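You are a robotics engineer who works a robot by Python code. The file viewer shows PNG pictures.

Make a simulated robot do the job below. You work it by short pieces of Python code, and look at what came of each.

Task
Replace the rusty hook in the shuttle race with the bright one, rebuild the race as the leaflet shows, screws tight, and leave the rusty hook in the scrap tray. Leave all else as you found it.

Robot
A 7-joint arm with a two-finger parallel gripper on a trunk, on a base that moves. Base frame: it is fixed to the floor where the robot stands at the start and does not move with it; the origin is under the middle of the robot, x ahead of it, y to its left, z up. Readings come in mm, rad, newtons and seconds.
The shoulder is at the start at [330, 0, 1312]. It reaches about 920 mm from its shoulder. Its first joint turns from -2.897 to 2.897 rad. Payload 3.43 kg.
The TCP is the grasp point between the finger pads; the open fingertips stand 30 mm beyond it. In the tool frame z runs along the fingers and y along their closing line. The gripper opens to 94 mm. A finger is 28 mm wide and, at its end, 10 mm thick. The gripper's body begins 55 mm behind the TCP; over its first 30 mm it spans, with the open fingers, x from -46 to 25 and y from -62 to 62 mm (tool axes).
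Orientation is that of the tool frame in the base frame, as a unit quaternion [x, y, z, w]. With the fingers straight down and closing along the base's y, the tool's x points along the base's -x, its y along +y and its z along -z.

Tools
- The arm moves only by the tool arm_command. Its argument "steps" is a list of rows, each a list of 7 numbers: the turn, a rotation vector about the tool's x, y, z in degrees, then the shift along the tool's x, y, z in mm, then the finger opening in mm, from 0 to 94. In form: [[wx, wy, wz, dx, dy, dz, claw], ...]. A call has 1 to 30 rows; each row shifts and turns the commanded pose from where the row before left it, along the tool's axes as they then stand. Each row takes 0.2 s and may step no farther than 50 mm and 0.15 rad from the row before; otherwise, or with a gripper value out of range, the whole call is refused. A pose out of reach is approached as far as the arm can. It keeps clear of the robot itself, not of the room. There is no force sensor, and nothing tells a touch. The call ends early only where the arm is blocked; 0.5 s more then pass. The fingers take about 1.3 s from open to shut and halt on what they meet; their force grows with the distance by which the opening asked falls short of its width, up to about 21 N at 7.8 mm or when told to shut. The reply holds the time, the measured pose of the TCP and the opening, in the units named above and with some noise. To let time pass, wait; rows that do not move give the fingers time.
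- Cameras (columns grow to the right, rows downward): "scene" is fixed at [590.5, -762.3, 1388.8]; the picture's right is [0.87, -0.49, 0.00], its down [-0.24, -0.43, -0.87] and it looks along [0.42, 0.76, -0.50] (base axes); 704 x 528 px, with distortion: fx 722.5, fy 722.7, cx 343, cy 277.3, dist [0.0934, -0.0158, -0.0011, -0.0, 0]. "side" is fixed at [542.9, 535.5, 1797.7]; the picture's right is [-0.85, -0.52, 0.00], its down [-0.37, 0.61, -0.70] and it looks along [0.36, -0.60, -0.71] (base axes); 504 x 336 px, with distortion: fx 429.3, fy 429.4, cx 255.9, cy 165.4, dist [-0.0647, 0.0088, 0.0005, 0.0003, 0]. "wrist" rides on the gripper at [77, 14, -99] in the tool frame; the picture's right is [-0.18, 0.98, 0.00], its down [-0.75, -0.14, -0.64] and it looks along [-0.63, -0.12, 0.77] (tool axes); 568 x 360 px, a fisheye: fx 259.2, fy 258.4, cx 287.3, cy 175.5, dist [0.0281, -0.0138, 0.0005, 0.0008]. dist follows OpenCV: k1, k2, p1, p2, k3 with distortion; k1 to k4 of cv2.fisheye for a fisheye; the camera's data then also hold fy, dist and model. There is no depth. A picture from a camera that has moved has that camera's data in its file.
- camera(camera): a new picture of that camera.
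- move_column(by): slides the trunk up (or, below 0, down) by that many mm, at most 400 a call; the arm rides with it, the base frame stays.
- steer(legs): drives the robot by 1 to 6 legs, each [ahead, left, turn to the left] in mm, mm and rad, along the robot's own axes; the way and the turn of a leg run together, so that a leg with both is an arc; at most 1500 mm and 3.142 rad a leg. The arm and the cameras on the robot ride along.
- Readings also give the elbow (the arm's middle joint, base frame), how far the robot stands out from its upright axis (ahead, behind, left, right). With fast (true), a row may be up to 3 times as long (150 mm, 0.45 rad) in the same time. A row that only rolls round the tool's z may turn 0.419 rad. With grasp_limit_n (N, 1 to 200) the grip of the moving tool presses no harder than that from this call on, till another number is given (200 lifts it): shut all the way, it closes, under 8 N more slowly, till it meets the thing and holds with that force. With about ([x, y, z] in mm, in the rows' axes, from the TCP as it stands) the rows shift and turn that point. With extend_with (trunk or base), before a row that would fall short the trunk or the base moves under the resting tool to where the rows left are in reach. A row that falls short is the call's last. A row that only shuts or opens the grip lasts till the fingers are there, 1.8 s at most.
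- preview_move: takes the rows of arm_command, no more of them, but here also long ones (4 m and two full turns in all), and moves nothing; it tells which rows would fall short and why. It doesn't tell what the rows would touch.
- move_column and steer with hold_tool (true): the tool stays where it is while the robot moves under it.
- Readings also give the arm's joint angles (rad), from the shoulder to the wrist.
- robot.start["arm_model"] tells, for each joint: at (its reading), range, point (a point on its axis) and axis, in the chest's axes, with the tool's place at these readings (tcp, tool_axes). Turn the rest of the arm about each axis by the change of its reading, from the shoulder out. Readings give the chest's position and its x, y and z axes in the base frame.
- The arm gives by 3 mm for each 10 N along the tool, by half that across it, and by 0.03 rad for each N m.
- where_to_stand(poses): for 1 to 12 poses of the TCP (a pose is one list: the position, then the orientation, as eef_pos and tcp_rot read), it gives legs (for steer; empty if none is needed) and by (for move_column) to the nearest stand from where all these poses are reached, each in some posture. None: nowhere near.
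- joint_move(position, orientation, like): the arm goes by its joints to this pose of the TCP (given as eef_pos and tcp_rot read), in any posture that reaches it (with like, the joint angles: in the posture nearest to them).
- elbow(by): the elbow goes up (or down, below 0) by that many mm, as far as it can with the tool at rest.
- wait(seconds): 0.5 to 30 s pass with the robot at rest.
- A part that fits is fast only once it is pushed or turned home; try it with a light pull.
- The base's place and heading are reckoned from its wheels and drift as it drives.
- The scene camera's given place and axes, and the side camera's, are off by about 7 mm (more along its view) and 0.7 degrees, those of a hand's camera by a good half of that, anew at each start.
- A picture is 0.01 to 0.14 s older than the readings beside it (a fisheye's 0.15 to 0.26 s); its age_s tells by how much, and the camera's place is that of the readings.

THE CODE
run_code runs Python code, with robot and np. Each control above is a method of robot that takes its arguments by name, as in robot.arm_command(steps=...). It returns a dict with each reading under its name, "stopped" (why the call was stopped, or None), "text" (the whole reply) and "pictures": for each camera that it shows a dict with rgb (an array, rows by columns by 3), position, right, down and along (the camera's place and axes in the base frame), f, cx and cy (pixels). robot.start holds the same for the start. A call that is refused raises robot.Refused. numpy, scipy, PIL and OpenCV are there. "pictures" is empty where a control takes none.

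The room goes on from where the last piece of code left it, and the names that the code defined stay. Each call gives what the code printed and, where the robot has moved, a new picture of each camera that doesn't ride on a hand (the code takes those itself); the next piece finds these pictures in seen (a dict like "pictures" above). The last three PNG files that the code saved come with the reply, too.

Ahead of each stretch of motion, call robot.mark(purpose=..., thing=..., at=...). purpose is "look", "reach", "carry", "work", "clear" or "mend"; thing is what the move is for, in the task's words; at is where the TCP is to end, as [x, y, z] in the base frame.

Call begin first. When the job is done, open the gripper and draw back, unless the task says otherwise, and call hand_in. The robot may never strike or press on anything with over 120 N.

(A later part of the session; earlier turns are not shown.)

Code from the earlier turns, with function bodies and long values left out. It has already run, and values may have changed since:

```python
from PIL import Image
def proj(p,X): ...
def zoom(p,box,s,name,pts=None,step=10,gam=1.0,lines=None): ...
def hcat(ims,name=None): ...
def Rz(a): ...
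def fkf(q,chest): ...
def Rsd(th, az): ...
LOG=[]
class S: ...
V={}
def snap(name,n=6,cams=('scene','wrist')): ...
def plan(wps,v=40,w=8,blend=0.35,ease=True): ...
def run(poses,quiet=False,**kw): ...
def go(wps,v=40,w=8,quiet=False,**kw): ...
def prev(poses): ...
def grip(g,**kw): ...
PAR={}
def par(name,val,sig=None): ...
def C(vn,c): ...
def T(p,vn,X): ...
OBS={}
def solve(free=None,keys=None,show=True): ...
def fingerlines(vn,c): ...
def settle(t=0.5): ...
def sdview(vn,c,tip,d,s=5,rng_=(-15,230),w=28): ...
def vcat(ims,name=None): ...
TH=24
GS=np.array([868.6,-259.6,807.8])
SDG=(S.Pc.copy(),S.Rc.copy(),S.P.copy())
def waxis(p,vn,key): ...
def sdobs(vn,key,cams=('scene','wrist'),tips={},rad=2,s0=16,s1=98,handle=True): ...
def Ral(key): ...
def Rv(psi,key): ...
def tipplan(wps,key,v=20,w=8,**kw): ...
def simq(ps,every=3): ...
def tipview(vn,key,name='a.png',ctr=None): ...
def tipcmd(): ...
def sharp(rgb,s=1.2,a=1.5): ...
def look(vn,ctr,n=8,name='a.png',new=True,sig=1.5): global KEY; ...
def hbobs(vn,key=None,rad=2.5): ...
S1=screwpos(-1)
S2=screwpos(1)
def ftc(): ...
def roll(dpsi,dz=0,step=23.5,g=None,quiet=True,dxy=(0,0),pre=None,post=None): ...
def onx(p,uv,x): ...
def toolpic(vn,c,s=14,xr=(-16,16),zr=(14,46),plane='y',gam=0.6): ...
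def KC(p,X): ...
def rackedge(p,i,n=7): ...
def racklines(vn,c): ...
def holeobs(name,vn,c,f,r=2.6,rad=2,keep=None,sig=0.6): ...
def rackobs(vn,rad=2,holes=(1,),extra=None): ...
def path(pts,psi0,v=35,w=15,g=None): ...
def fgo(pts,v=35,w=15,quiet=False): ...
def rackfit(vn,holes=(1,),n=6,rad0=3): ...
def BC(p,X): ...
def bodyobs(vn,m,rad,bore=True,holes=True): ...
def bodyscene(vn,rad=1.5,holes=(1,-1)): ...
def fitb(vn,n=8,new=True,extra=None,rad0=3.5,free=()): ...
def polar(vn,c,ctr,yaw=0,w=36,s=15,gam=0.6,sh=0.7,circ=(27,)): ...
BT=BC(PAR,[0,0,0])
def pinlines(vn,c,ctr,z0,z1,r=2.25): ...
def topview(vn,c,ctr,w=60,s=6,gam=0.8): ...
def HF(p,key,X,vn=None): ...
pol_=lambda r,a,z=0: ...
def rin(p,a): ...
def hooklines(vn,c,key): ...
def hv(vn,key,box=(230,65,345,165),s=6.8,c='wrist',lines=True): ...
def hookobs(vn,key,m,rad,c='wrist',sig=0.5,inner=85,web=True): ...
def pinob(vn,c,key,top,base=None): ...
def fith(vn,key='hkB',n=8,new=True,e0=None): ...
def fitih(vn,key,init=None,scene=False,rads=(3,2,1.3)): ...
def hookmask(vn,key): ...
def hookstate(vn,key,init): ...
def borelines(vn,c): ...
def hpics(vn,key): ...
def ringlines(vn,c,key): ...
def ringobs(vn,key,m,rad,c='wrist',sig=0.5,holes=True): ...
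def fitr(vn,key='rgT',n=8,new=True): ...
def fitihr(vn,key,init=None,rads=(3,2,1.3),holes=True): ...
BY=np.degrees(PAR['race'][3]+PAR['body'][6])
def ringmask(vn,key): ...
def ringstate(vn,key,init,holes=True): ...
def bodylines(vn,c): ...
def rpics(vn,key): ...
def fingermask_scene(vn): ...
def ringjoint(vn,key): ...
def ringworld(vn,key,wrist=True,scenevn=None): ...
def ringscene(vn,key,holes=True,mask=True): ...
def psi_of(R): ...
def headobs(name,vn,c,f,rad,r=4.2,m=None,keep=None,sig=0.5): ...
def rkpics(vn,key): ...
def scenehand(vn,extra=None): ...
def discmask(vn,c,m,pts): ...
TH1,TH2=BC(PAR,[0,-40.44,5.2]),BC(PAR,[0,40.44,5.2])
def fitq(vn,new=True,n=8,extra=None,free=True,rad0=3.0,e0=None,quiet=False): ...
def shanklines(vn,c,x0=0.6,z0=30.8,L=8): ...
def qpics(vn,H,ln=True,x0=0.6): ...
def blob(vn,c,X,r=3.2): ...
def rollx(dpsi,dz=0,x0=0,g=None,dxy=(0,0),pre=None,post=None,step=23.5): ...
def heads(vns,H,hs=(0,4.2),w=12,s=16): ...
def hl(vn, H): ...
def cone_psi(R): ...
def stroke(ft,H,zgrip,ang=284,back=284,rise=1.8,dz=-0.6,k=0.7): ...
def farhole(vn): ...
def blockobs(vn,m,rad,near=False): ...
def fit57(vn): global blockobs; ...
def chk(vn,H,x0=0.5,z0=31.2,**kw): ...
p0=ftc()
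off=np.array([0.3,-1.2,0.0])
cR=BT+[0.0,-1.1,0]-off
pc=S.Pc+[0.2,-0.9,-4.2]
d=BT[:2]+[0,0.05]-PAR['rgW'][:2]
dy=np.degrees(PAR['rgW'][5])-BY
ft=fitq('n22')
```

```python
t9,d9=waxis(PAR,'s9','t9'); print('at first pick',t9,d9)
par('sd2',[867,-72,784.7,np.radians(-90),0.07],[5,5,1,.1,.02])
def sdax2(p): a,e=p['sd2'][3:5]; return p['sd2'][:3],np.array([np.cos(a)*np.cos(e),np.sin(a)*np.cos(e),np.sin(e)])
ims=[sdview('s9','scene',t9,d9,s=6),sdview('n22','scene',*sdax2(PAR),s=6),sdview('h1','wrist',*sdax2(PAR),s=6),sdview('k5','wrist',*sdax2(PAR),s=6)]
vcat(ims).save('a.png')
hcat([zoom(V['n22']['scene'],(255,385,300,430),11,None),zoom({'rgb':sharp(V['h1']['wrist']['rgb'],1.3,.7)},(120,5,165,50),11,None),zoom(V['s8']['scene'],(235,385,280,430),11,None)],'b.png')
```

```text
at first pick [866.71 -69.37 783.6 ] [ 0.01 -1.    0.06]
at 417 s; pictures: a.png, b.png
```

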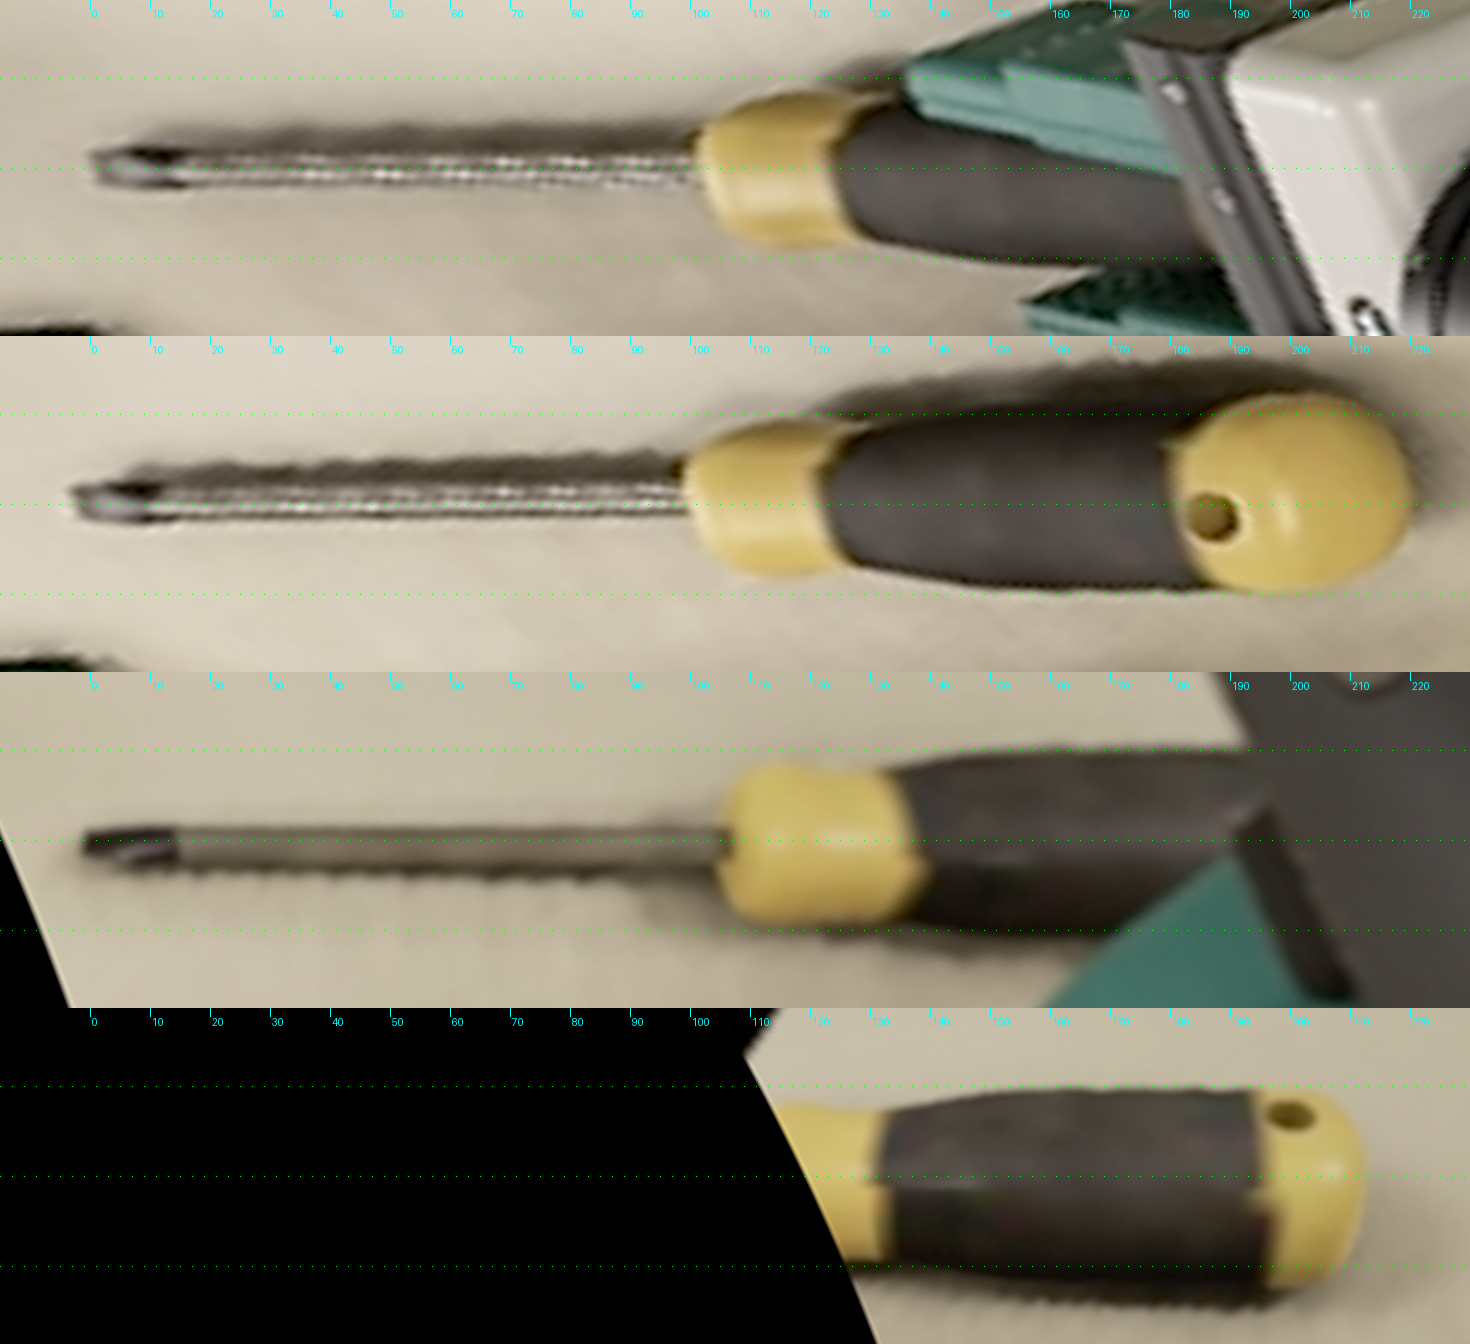

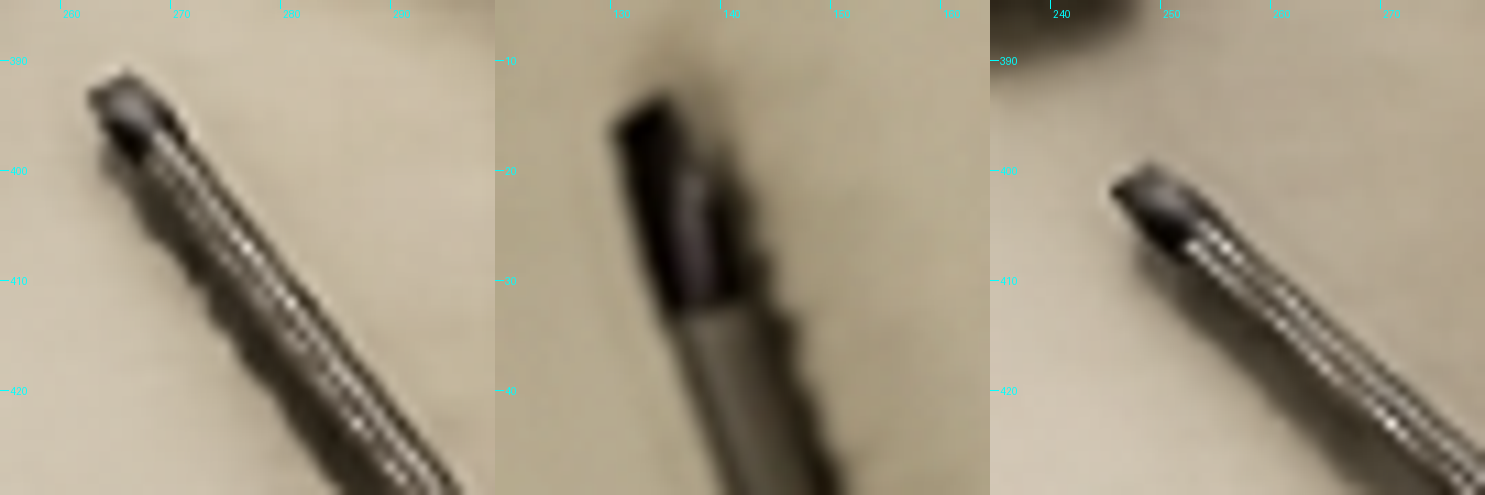

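```python
robot.mark(purpose="clear",thing="race ring",at=[962.4,-169,880])
grip(77,quiet=True)
GS2=np.array([867.0,-259.6,807.8]); RS2=Rsd(24,90)
go([(S.Pc+[0,0,22],None,77,10)],quiet=True)
robot.mark(purpose="reach",thing="screwdriver",at=GS2.tolist())
ps=plan([([925,-178,897],Rsd(78,88.5),60),([868,-200,890],Rsd(55,89.5),52),(GS2+[0,0,32],Rsd(29,90),52,25),(GS2+[0,0,9],Rsd(24,90),52,10)],v=30,w=7); prev(ps); simq(ps)
```

```text
every row is in reach
0 [ 954. -170.  882.] [-0.76  1.28  2.09  1.58 -1.2  -1.11  0.6 ] 0.0 [ 822.   73. 1255.] [1038. -125. 1089.]
3 [ 901. -187.  894.] [-0.55  1.31  2.16  1.7  -1.1  -1.42  0.22] 0.0 [ 864.   12. 1265.] [ 997. -245. 1093.]
6 [ 868. -216.  877.] [-0.25  1.21  2.19  1.52 -1.12 -1.7   0.05] 0.0 [ 882.  -89. 1229.] [ 967. -349. 1033.]
9 [ 867. -257.  839.] [ 0.1   1.05  2.17  1.03 -1.16 -1.87  0.14] 0.0 [ 852. -206. 1177.] [ 966. -429.  952.]
12 [ 867. -260.  817.] [ 0.22  0.97  2.17  0.8  -1.15 -1.88  0.22] 0.0 [ 827. -239. 1155.] [ 965. -438.  920.]
at 419 s; pictures: scene, side
```

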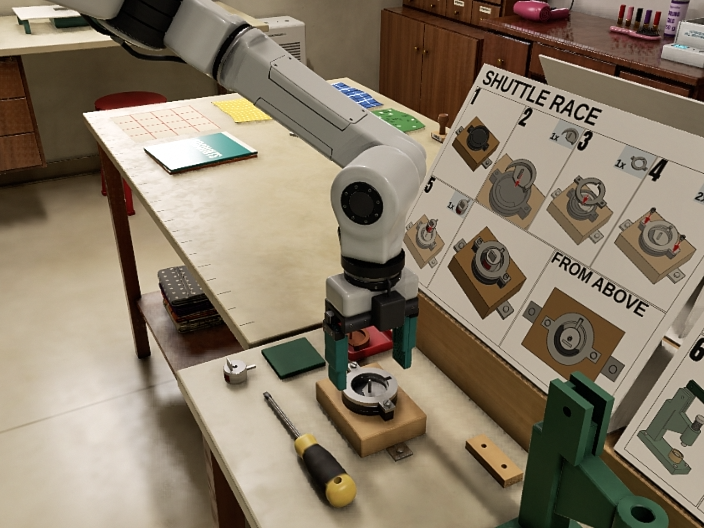

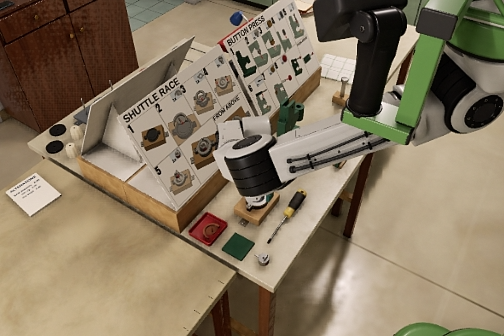

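```python
for i in (16,17,18,19,20,46,47):
    Pc,Rc,P,R,q,g=LOG[i]; O,J=fkf(q,np.array(S.r['chest position']))[2:]; print(i,Pc.round(),q,(O[5]-100*J[5]).round(),O[3].round(),g)
Image.fromarray(V['s8']['scene']['rgb']).save('a.png')
```

```text
16 [ 870. -260.  838.] [ 0.09  1.01  2.1   1.01 -1.07 -1.92  0.18] [ 966. -433.  952.] [ 846. -204. 1167.] 52.1
17 [ 870. -260.  838.] [ 0.09  1.01  2.1   1.01 -1.07 -1.92  0.18] [ 966. -433.  953.] [ 846. -203. 1168.] 52.1
18 [ 869. -259.  808.] [ 0.21  0.93  2.08  0.77 -1.04 -1.9   0.26] [ 963. -437.  915.] [ 818. -236. 1143.] 52.1
19 [ 869. -259.  808.] [ 0.21  0.93  2.08  0.77 -1.03 -1.9   0.26] [ 962. -437.  915.] [ 818. -236. 1143.] 52.1
20 [ 869. -259.  808.] [ 0.21  0.93  2.08  0.77 -1.03 -1.9   0.26] [ 963. -437.  915.] [ 818. -236. 1143.] 33.2
46 [ 869. -259.  808.] [ 0.27  0.96  2.2   0.73 -1.2  -1.84  0.25] [ 965. -437.  911.] [ 819. -251. 1150.] 32.9
47 [ 869. -259.  808.] [ 0.26  0.96  2.21  0.74 -1.19 -1.83  0.25] [ 963. -438.  910.] [ 820. -250. 1150.] 49.8
at 419 s; pictures: a.png
```

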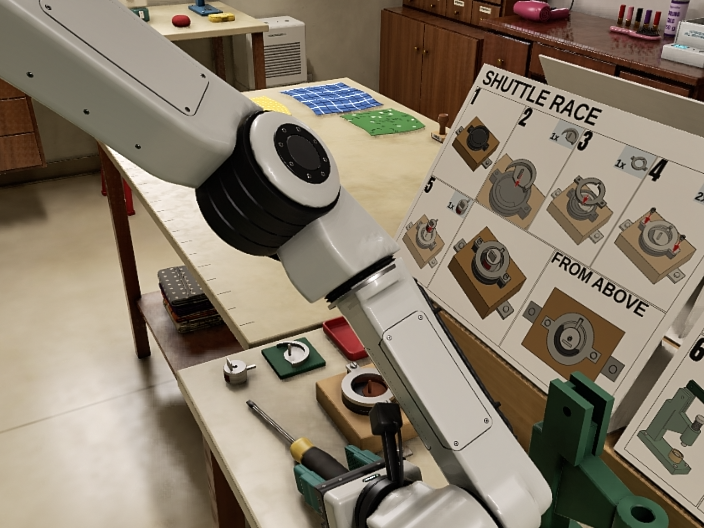

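```python
run(ps); settle(); snap('u1',8)
def sdcheck(vn):
    par('e_'+vn,np.zeros(6),[1.5,1.5,1.5,.004,.004,.004])
    for k in [k for k in OBS if k[1]==vn]: del OBS[k]
    hcat([zoom(V[vn]['wrist'],(150,0,450,260),3,None,gam=0.7,lines=[proj(C(vn,'wrist'),[sdax2(PAR)[0]+sdax2(PAR)[1]*s for s in range(0,200,10)]),proj(C(vn,'wrist'),T(PAR,vn,[[-10,0,z] for z in range(0,200,10)]))]),zoom(V[vn]['scene'],(255,385,400,528),5.4,None,gam=0.7,lines=fingerlines(vn,'scene'))],'a.png')
sdcheck('u1')
hcat([zoom(V[vn]['wrist'],(150,0,450,260),2.6,None,gam=0.7) for vn in('u1','s9')],'b.png')
print(S.P,V['s8']['P'],V['s7']['P'])
```

```text
t 422.0 stopped None P [ 866.2 -259.3  814.7] dP [-0.8  0.3 -2.1] dR [-0.06  0.09  0.16] g 51.7 q [ 0.22  0.96  2.15  0.79 -1.14 -1.88  0.23] elb [823.5, -240.4, 1155.5] chest [546.2, -144.8, 1380.5]
t 422.5 stopped None P [ 866.  -259.4  814.7] dP [-1.   0.2 -2.1] dR [-0.13  0.02  0.11] g 51.7 q [ 0.22  0.96  2.15  0.79 -1.14 -1.88  0.23] elb [823.5, -240.4, 1155.5] chest [546.2, -144.8, 1380.5]
[ 866.  -259.4  814.7] [ 867.8 -260.3  808.1] [ 869.4 -260.3  838.2]
at 422 s; pictures: scene, side, a.png, b.png
```

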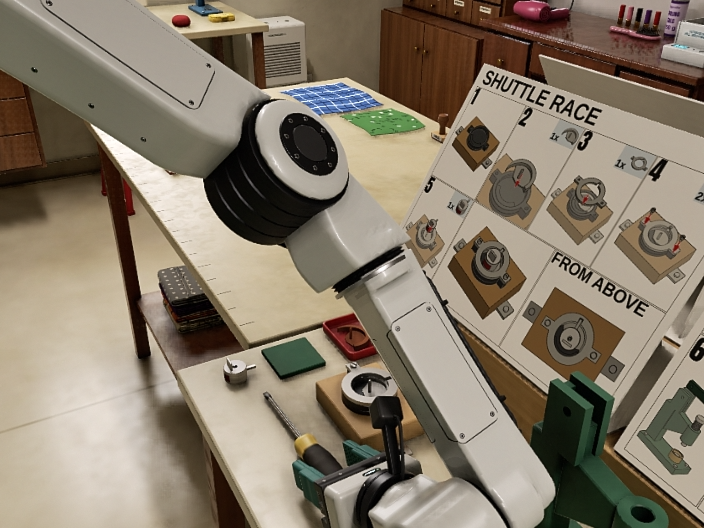

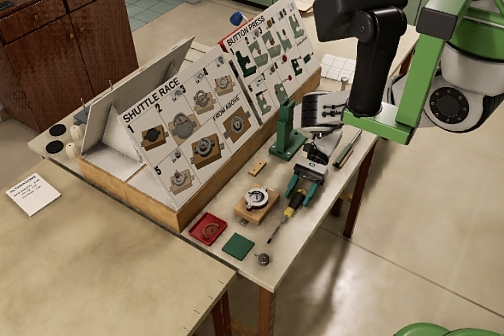

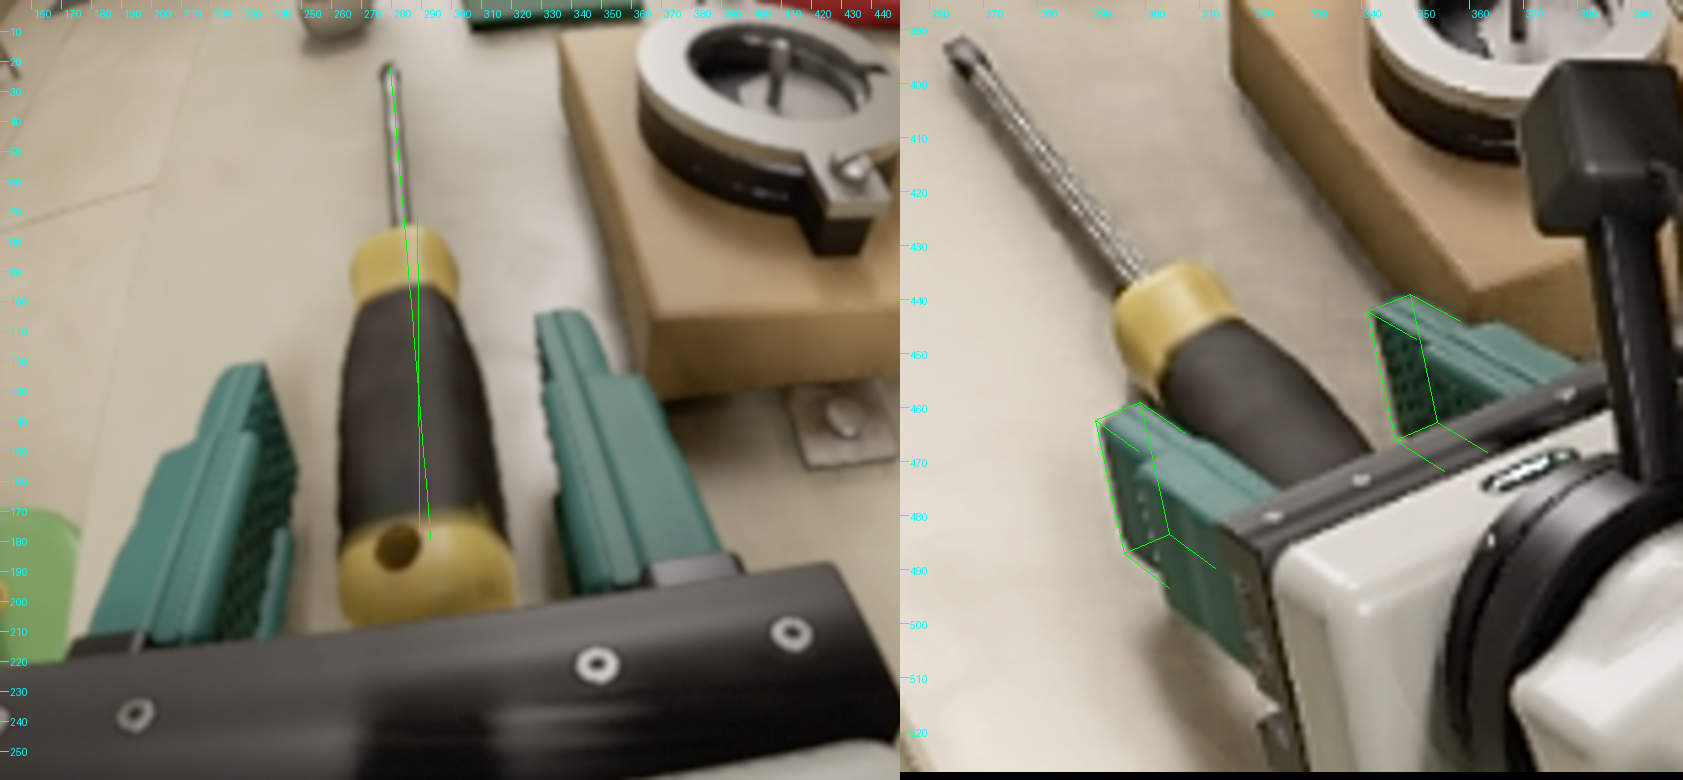

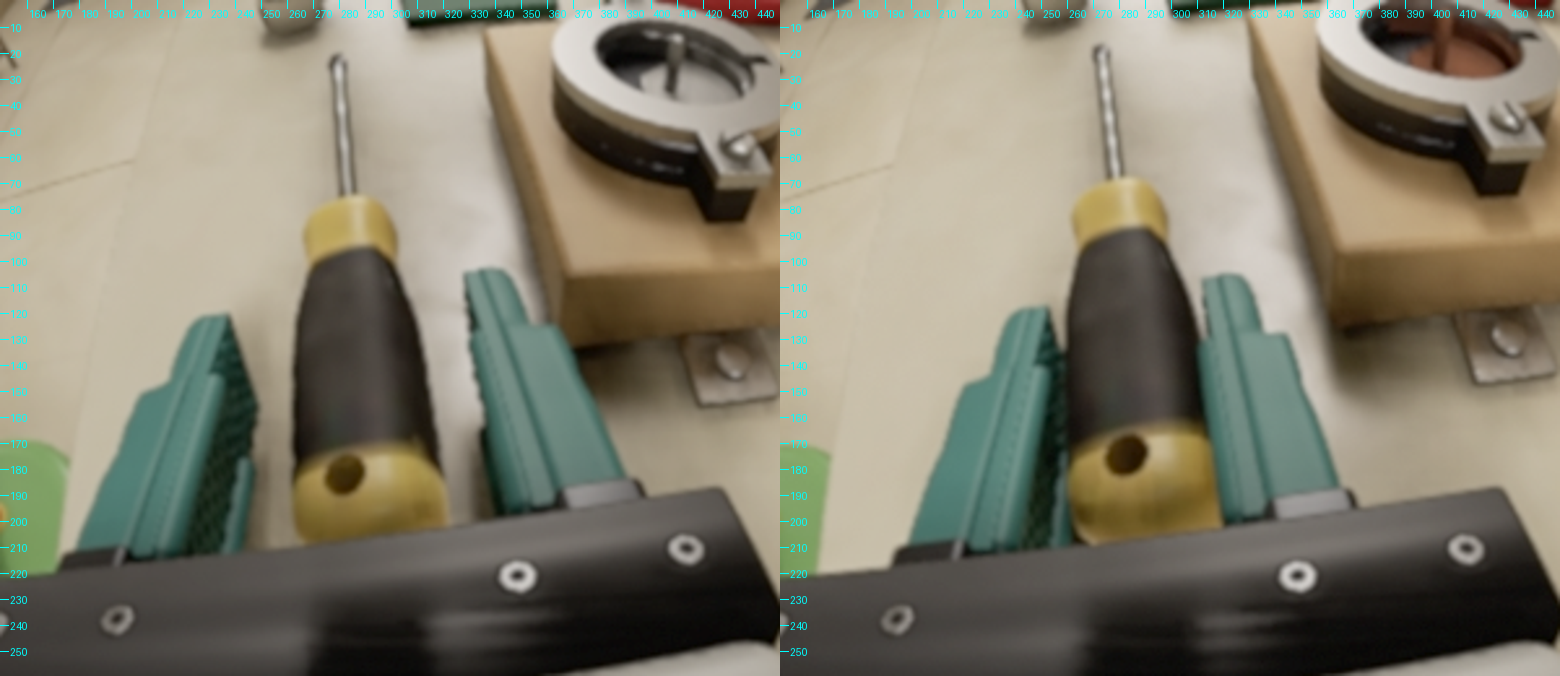

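```python
robot.mark(purpose="reach",thing="screwdriver",at=[867,-260.5,809])
go([([867,-260.4,810.2],RS2,50)],v=4)
if S.P[2]>809.2: go([(S.Pc+[0,0,808.2-S.P[2]],RS2,48)],v=4)
grip(0,grasp_limit_n=200); settle()
SDG=(S.Pc.copy(),S.Rc.copy(),S.P.copy())
snap('u2',6); sdcheck('u2')
print(S.P+S.R@PAR['t9'][:3])
```

```text
t 424.1 stopped None P [ 866.7 -260.3  807.6] dP [-0.3  0.1 -2.6] dR [-0.13  0.16  0.2 ] g 50.6 q [ 0.24  0.95  2.14  0.74 -1.14 -1.87  0.25] elb [818.0, -243.4, 1151.0] chest [546.2, -144.8, 1380.5]
t 425.3 stopped None P [ 866.8 -260.7  808. ] dP [-0.2 -0.3 -2.2] dR [-0.26  0.16  0.2 ] g 33.1 q [ 0.24  0.95  2.14  0.74 -1.14 -1.87  0.25] elb [818.7, -245.3, 1146.2] chest [546.2, -144.8, 1380.5]
t 425.8 stopped None P [ 866.9 -260.7  808. ] dP [-0.1 -0.3 -2.2] dR [-0.31  0.12  0.27] g 33.1 q [ 0.24  0.95  2.14  0.74 -1.14 -1.87  0.25] elb [818.7, -245.3, 1146.2] chest [546.2, -144.8, 1380.5]
[860.87 -69.68 783.66]
at 426 s; pictures: scene, side, a.png
```

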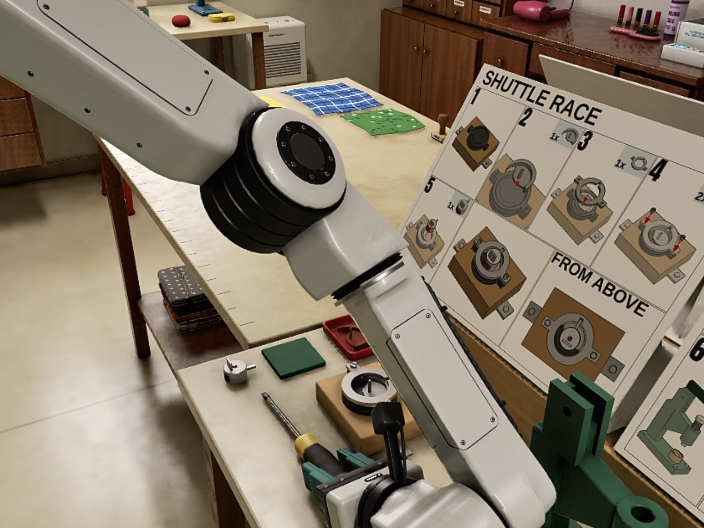

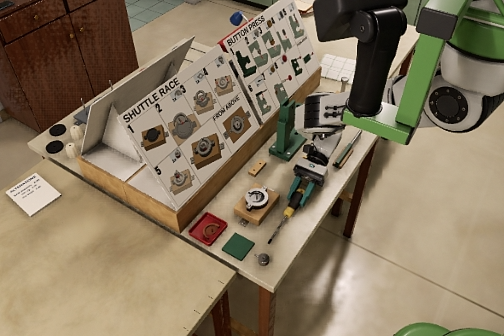

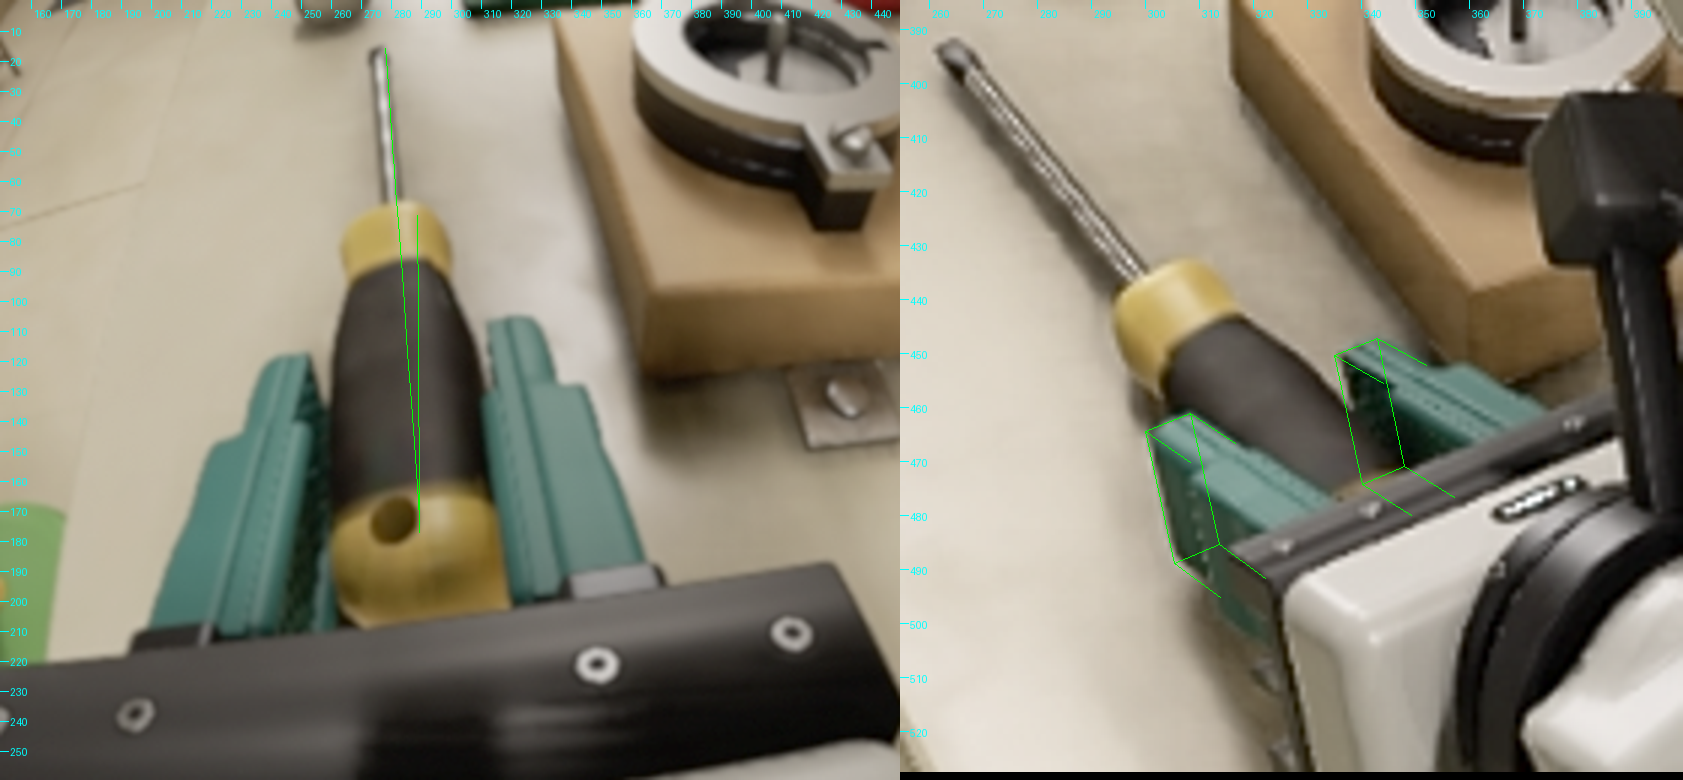

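```python
for k in ('s8','s9','d1','d10','u2'): print(k,V[k]['P'],V[k]['g'])
hcat([zoom(V[k]['wrist'],(235,0,335,215),4,None,gam=0.7,pts=proj(C(k,'wrist'),[waxis(PAR,k,'t9')[0]])) for k in ('s8','s9','d10','u2')],'a.png')
print(PAR['race'],PAR['rgW'],S1,S2)
```

```text
s8 [ 867.8 -260.3  808.1] 52.1
s9 [ 868.3 -261.3  808.1] 33.2
d1 [ 975.5 -211.7 1039.9] 33.2
d10 [ 951.9 -128.2 1023. ] 32.9
u2 [ 866.9 -260.7  808. ] 33.1
[ 962.41 -168.97  827.82   -0.03] [ 962.6  -168.94  828.28    0.      0.     -0.04] [ 961.18 -209.91  827.82] [ 963.64 -128.03  827.82]
at 426 s; pictures: a.png
```

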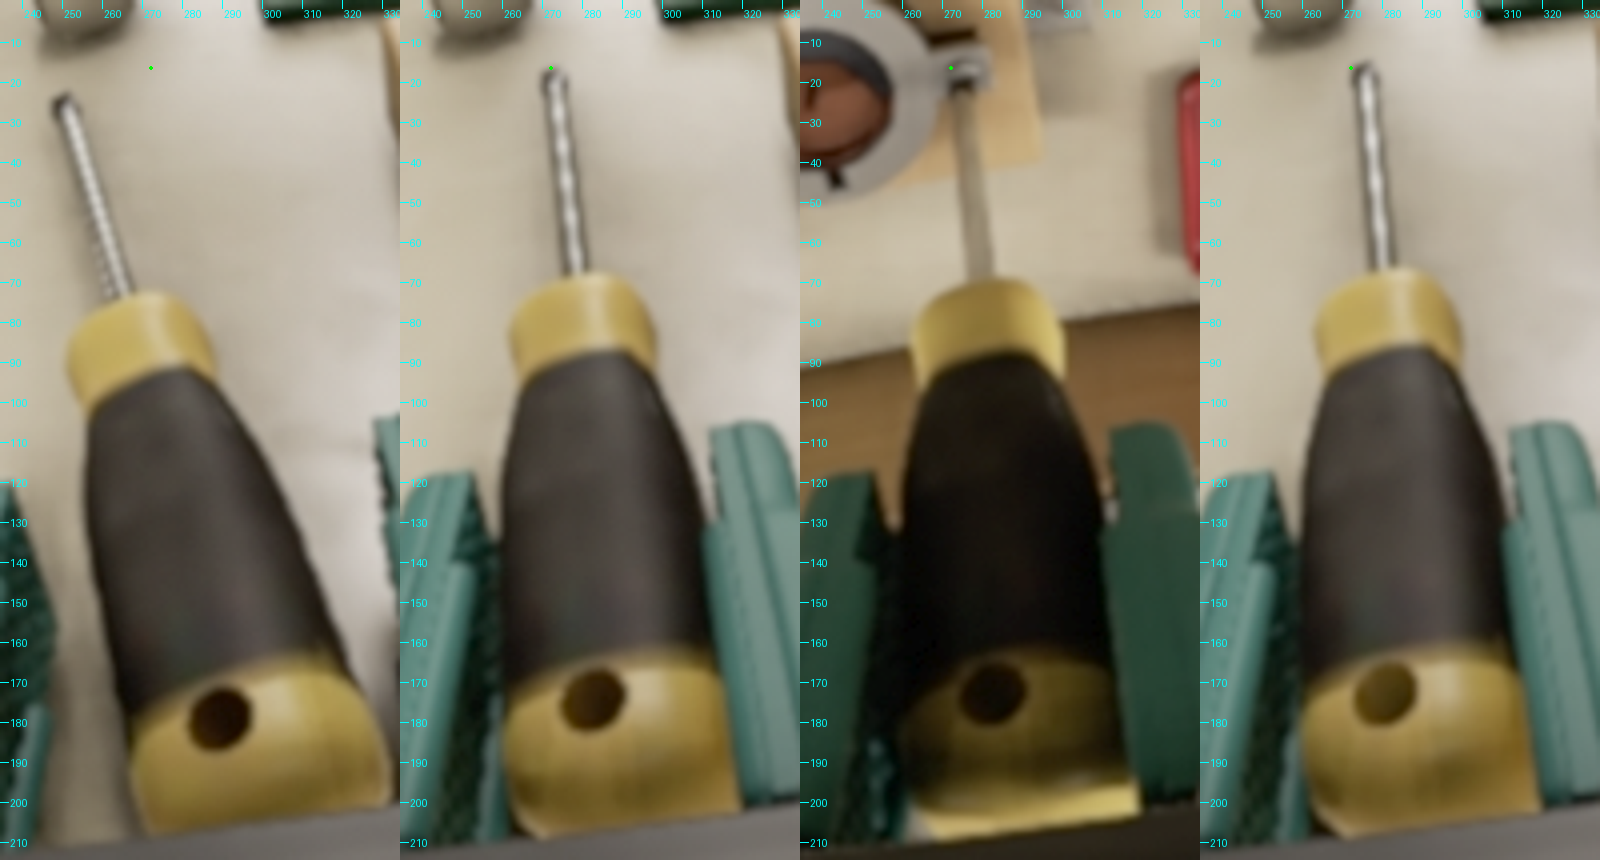

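```python
vn='u2'; par('e_u2',np.zeros(6),[.7,.7,.7,.003,.003,.003]); par('t_u2',np.array([56.5,-2.5,185.2,*PAR['t9'][3:]])+[0,0,0,0,0.012],[1.5,1.5,.5,.008,.008]); KEY='t_u2'
for k in [k for k in OBS if k[1]==vn]: del OBS[k]
for it in range(3):
    sdobs(vn,KEY,cams=('scene',),rad=2.5 if it==0 else 1.5,s0=22); sdobs(vn,KEY,cams=('wrist',),rad=2.5 if it==0 else 1.5,s0=30,s1=92); hbobs(vn)
    solve(['e_u2',KEY],[k for k in OBS if k[1]==vn],show=False)
print(PAR[KEY],np.degrees(PAR[KEY][3:]),PAR['e_u2'],np.degrees(PAR['t9'][3:]))
tipview('u2',KEY,'a.png')
np.set_printoptions(precision=3,suppress=True); print(PAR['race'],PAR['rgW'],PAR['rdim'],BY); np.set_printoptions(precision=2,suppress=True)
tip0=tipcmd(); print(tip0)
H1=TH1.copy(); H2=TH2.copy()
ps=tipplan([(tip0+[0,-3,22],Rsd(TH+8,89),0),([885,-112,850],Rz(12)@Rsd(TH+45,88),0),([920,-160,866],Rz(60)@Rsd(TH+80,89),0),([950,-197,862],Rv(50,KEY),0),(H1+[0,0,20],Rv(115,KEY),0)],KEY)
print(len(ps)); prev(ps); simq(ps,2)
```

```text
[ 57.86  -2.99 184.95   0.37  -0.02] [21.1  -1.03] [ 0.94  0.04  0.49  0.   -0.   -0.01] [20.62 -1.58]
[ 962.41  -168.97   827.823   -0.03 ] [ 962.605 -168.943  828.283    0.003    0.      -0.035] [33.858 22.272  6.729 48.946 40.959  2.558] -1.782204260909429
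[864.01 -67.91 787.83]
34
every row is in reach
0 [ 866. -260.  825.] [ 0.16  1.    2.16  0.91 -1.14 -1.88  0.19] 0.0 [ 838. -225. 1163.] [ 963. -436.  933.]
2 [ 874. -259.  891.] [-0.08  1.17  2.12  1.34 -1.18 -1.86  0.05] 0.0 [ 882. -151. 1219.] [ 976. -411. 1027.]
4 [ 894. -249.  952.] [-0.3   1.3   2.02  1.61 -1.23 -1.76  0.02] 0.0 [ 893.  -72. 1267.] [1002. -356. 1122.]
6 [ 910. -230. 1001.] [-0.53  1.38  1.91  1.79 -1.27 -1.65  0.04] 0.0 [ 876.    8. 1297.] [1020. -279. 1195.]
8 [ 926. -214. 1023.] [-0.68  1.38  1.84  1.85 -1.27 -1.58 -0.07] 0.0 [ 852.   54. 1302.] [1027. -224. 1227.]
10 [ 935. -196. 1041.] [-0.83  1.37  1.78  1.93 -1.25 -1.5  -0.21] 0.0 [ 818.   97. 1299.] [1020. -169. 1251.]
12 [ 936. -177. 1054.] [-0.98  1.33  1.74  2.02 -1.2  -1.42 -0.36] 0.0 [ 775.  134. 1288.] [ 998. -118. 1265.]
14 [ 932. -165. 1059.] [-1.1   1.29  1.72  2.1  -1.12 -1.38 -0.55] 0.0 [ 741.  154. 1272.] [ 972.  -91. 1271.]
16 [ 933. -171. 1059.] [-1.06  1.25  1.69  2.14 -1.01 -1.49 -0.88] 0.0 [ 751.  142. 1259.] [ 965. -117. 1278.]
18 [ 935. -179. 1058.] [-0.99  1.2   1.66  2.15 -0.93 -1.62 -1.19] 0.0 [ 766.  124. 1244.] [ 962. -146. 1282.]
20 [ 937. -187. 1057.] [-0.92  1.15  1.63  2.14 -0.86 -1.75 -1.46] 0.0 [ 780.  102. 1229.] [ 964. -174. 1283.]
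22 [ 939. -197. 1056.] [-0.84  1.1   1.58  2.1  -0.81 -1.89 -1.72] 0.0 [ 795.   76. 1212.] [ 971. -201. 1282.]
24 [ 943. -207. 1055.] [-0.75  1.06  1.53  2.03 -0.78 -2.01 -1.98] 0.0 [ 808.   50. 1201.] [ 984. -225. 1279.]
26 [ 948. -212. 1052.] [-0.68  1.12  1.55  1.93 -0.88 -2.01 -2.27] 0.0 [ 828.   37. 1219.] [1009. -242. 1270.]
28 [ 954. -216. 1049.] [-0.63  1.15  1.55  1.82 -0.97 -2.01 -2.53] 0.0 [ 841.   24. 1228.] [1036. -248. 1259.]
30 [ 960. -219. 1045.] [-0.6   1.15  1.54  1.71 -1.04 -2.01 -2.76] 0.0 [ 848.   15. 1231.] [1061. -245. 1248.]
32 [ 966. -221. 1042.] [-0.58  1.14  1.52  1.62 -1.1  -2.01 -2.96] 0.0 [ 850.    9. 1229.] [1082. -235. 1238.]
33 [ 967. -221. 1042.] [-0.58  1.14  1.51  1.61 -1.11 -2.01 -3.  ] 0.0 [ 850.    8. 1228.] [1085. -232. 1236.]
at 426 s; pictures: scene, side, a.png
```

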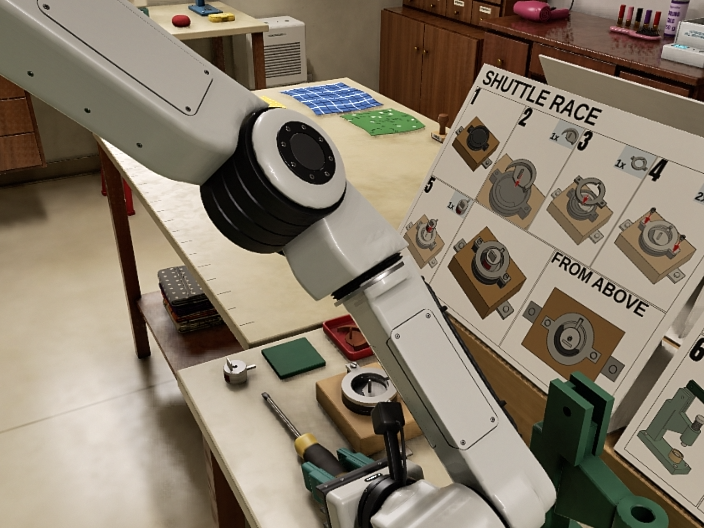

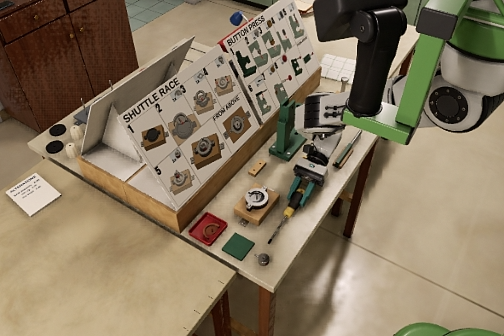

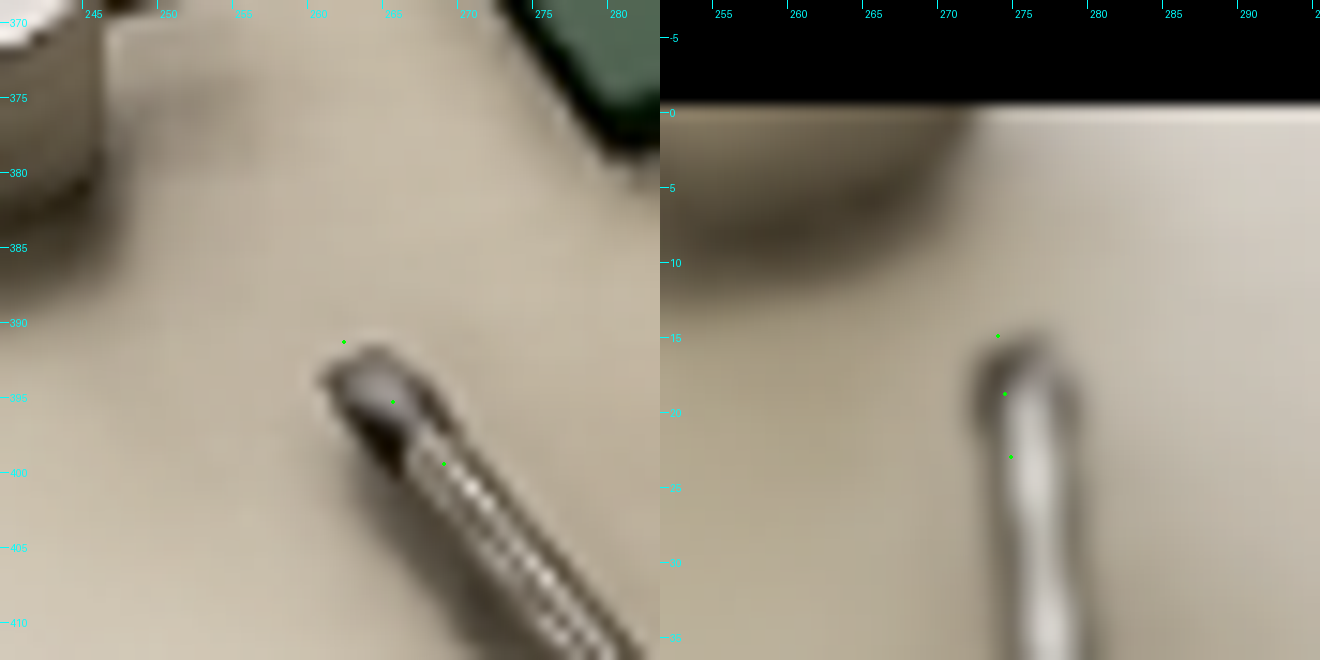

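```python
print([j['range'] for j in robot.start['arm_model']['joints']] if 'joints' in robot.start['arm_model'] else robot.start['arm_model'])
PAR['t_u2'][:]=[56.5,-1.8,185.0,np.radians(20.6),np.radians(-0.6)]
for pe in (115,122,128,135):
    ps=tipplan([(tip0+[0,-3,22],Rsd(TH+8,89),0),([885,-112,850],Rz(12)@Rsd(TH+45,88),0),([920,-160,866],Rz(60)@Rsd(TH+80,89),0),([950,-197,862],Rv(50,KEY),0),(H1+[0,0,12],Rv(pe,KEY),0)],KEY)
    print(pe); prev(ps)
for k in ('d1','d2','d3','d4','d5','d6','d7','d8','d9','d10'):
    R=V[k]['Rc']@Ral('t9'); print(k,V[k]['q'],np.degrees(np.arctan2(-R[1,0],-R[0,0])).round())
heads(['n10','n16','n21','n22'],TH1)
```

```text
{'at': [-0.037, 1.22068, 1.50727, 1.90485, -1.25699, -1.74062, -1.82998], 'range': [[-2.86234, 2.86234], [-1.15192, 2.16421], [-2.56563, 2.56563], [0.03491, 2.56563], [-2.86234, 2.86234], [-2.00713, 2.00713], [-3.00197, 3.00197]], 'point': [[-0.3, 0.0, 100.3], [-0.3, 0.0, 0.3], [104.2, 3.9, -37.9], [350.2, -24.5, -124.6], [357.7, -135.8, -118.3], [238.7, -332.4, -80.5], [238.7, -332.4, -150.5]], 'axis': [[0.0002, 0.0, -1.0], [0.0369, -0.9993, 0.0], [0.9388, 0.0347, -0.3428], [-0.3395, -0.0762, -0.9375], [-0.2524, -0.9528, 0.1688], [-0.9667, 0.256, -0.0001], [0.0001, 0.0002, -1.0]], 'slides': [False, False, False, False, False, False, False], 'tcp': [238.8, -332.4, -285.5], 'tool_axes': [[-1.0, -0.0002, -0.0001], [-0.0002, 1.0, 0.0002], [0.0001, 0.0002, -1.0]]}
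115
every row is in reach
122
would fall short: row 18 (row 18: joint 6, 7 at its end (1 is at the shoulder); short by 1.0 mm and 0.087 rad; another posture of the arm reaches the last pose; with extend_with the robot looks for a place from which the rows are in reach)
128
would fall short: row 17, 18 (row 17: joint 6, 7 at its end (1 is at the shoulder); short by 2.0 mm and 0.14 rad; another posture of the arm reaches the last pose; with extend_with the robot looks for a place from which the rows are in reach)
135
would fall short: row 17, 18, 19 (row 17: joint 6, 7 at its end (1 is at the shoulder); short by 2.0 mm and 0.14 rad; another posture of the arm reaches the last pose; with extend_with the robot looks for a place from which the rows are in reach)
d1 [-0.65  1.39  1.82  1.46 -1.7  -1.55  2.36] 178.0
d2 [-0.66  1.37  1.83  1.46 -1.67 -1.53  2.37] 178.0
d3 [-0.66  1.36  1.83  1.44 -1.67 -1.53  2.38] 178.0
d4 [-0.76  1.32  1.81  1.49 -1.69 -1.44  2.02] -157.0
d5 [-1.04  1.29  1.83  1.85 -1.39 -1.09  0.57] -80.0
d6 [-0.89  1.02  1.62  2.08 -0.69 -1.75 -1.34] 15.0
d7 [-0.59  1.16  1.58  1.61 -1.11 -1.92 -2.96] 112.0
d8 [-0.81  1.46  1.94  1.49 -1.72 -1.46  2.51] 178.0
d9 [-0.92  1.41  1.91  1.51 -1.76 -1.36  2.07] -150.0
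d10 [-1.12  1.29  1.82  2.09 -0.9  -1.33 -1.06] -0.0
at 426 s; pictures: scene, side, a.png
```

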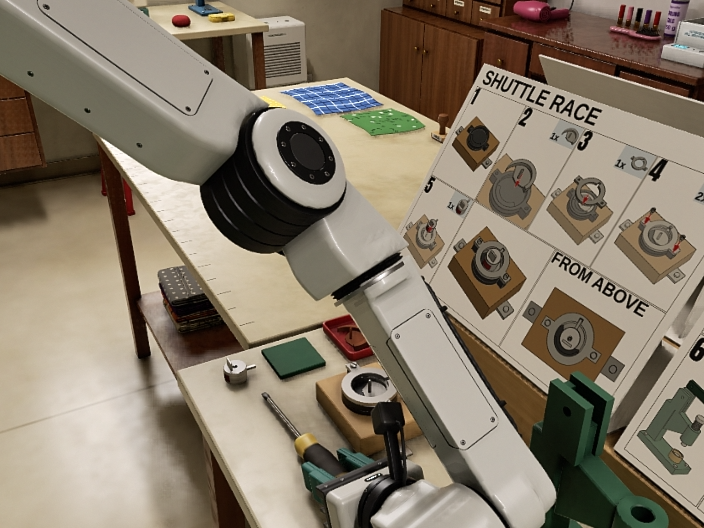

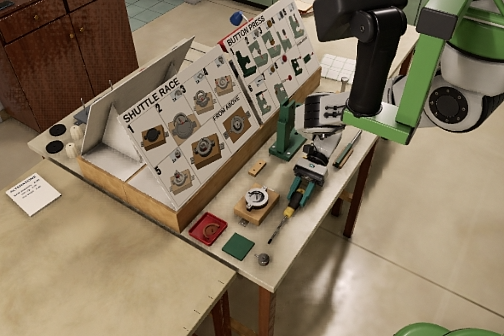

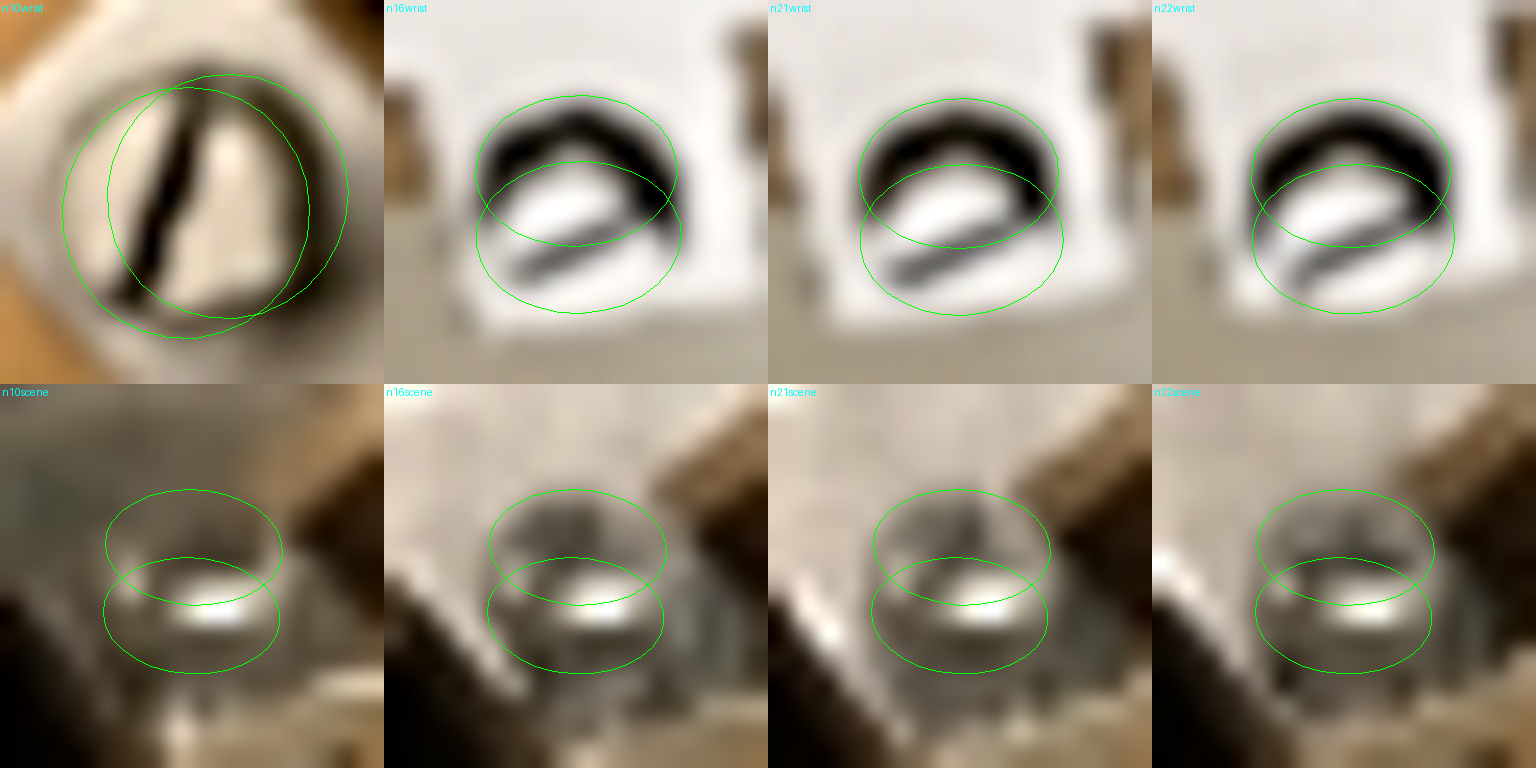

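```python
PAR['race'][:]=[962.6,-168.95,828.26,-0.033]; S1=TH1.copy(); S2=TH2.copy()
ps=tipplan([(tip0+[0,-3,22],Rsd(TH+8,89),0),([885,-110,850],Rsd(TH+45,88),0),([935,-180,862],Rz(12)@Rsd(TH+78,89),0),(S1+[0,0,18],Rv(-62,KEY),0),(S1+[0,0,11],Rv(-62,KEY),0,7)],KEY)
prev(ps); simq(ps,4)
robot.mark(purpose="carry",thing="screwdriver to the near screw",at=[float(a) for a in ps[-1][0]])
run(ps); settle()
look('u3',S1)
```

```text
every row is in reach
0 [ 866. -260.  825.] [ 0.16  1.    2.16  0.91 -1.14 -1.88  0.18] 0.0 [ 838. -224. 1163.] [ 963. -436.  933.]
4 [ 875. -248.  953.] [-0.3   1.32  2.06  1.71 -1.19 -1.76  0.05] 0.0 [ 895.  -72. 1271.] [ 971. -365. 1123.]
8 [ 911. -218. 1033.] [-0.73  1.42  1.86  1.96 -1.28 -1.47  0.23] 0.0 [ 841.   73. 1316.] [1005. -211. 1241.]
12 [ 949. -197. 1047.] [-1.03  1.3   1.76  1.94 -1.32 -1.21  0.28] 0.0 [ 761.  141. 1276.] [1008.  -85. 1236.]
15 [ 955. -199. 1032.] [-1.07  1.25  1.78  1.95 -1.24 -1.15  0.17] 0.0 [ 746.  144. 1255.] [ 999.  -76. 1219.]
t 429.3 stopped None P [ 955.6 -200.9 1032.6] dP [ 0.49 -1.9   0.28] dR [0.06 0.24 0.08] g 33.1 q [-1.06  1.25  1.78  1.94 -1.25 -1.14  0.16] elb [748.6, 139.6, 1259.2] chest [546.0, -143.5, 1382.5]
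t 429.8 stopped None P [ 955.5 -201.  1032.7] dP [ 0.39 -2.    0.38] dR [0.06 0.24 0.08] g 33.1 q [-1.06  1.25  1.78  1.94 -1.25 -1.14  0.16] elb [748.6, 139.6, 1259.2] chest [546.0, -143.5, 1382.5]
u3 in hand [ 56.86  -1.77 185.07] [20.61 -0.6 ] | tip rel [-1.   -0.25 10.56] | read [-0.53 -1.48 11.15] | cmd [-0.12  0.29 10.81]
at 430 s; pictures: scene, side, a.png
```

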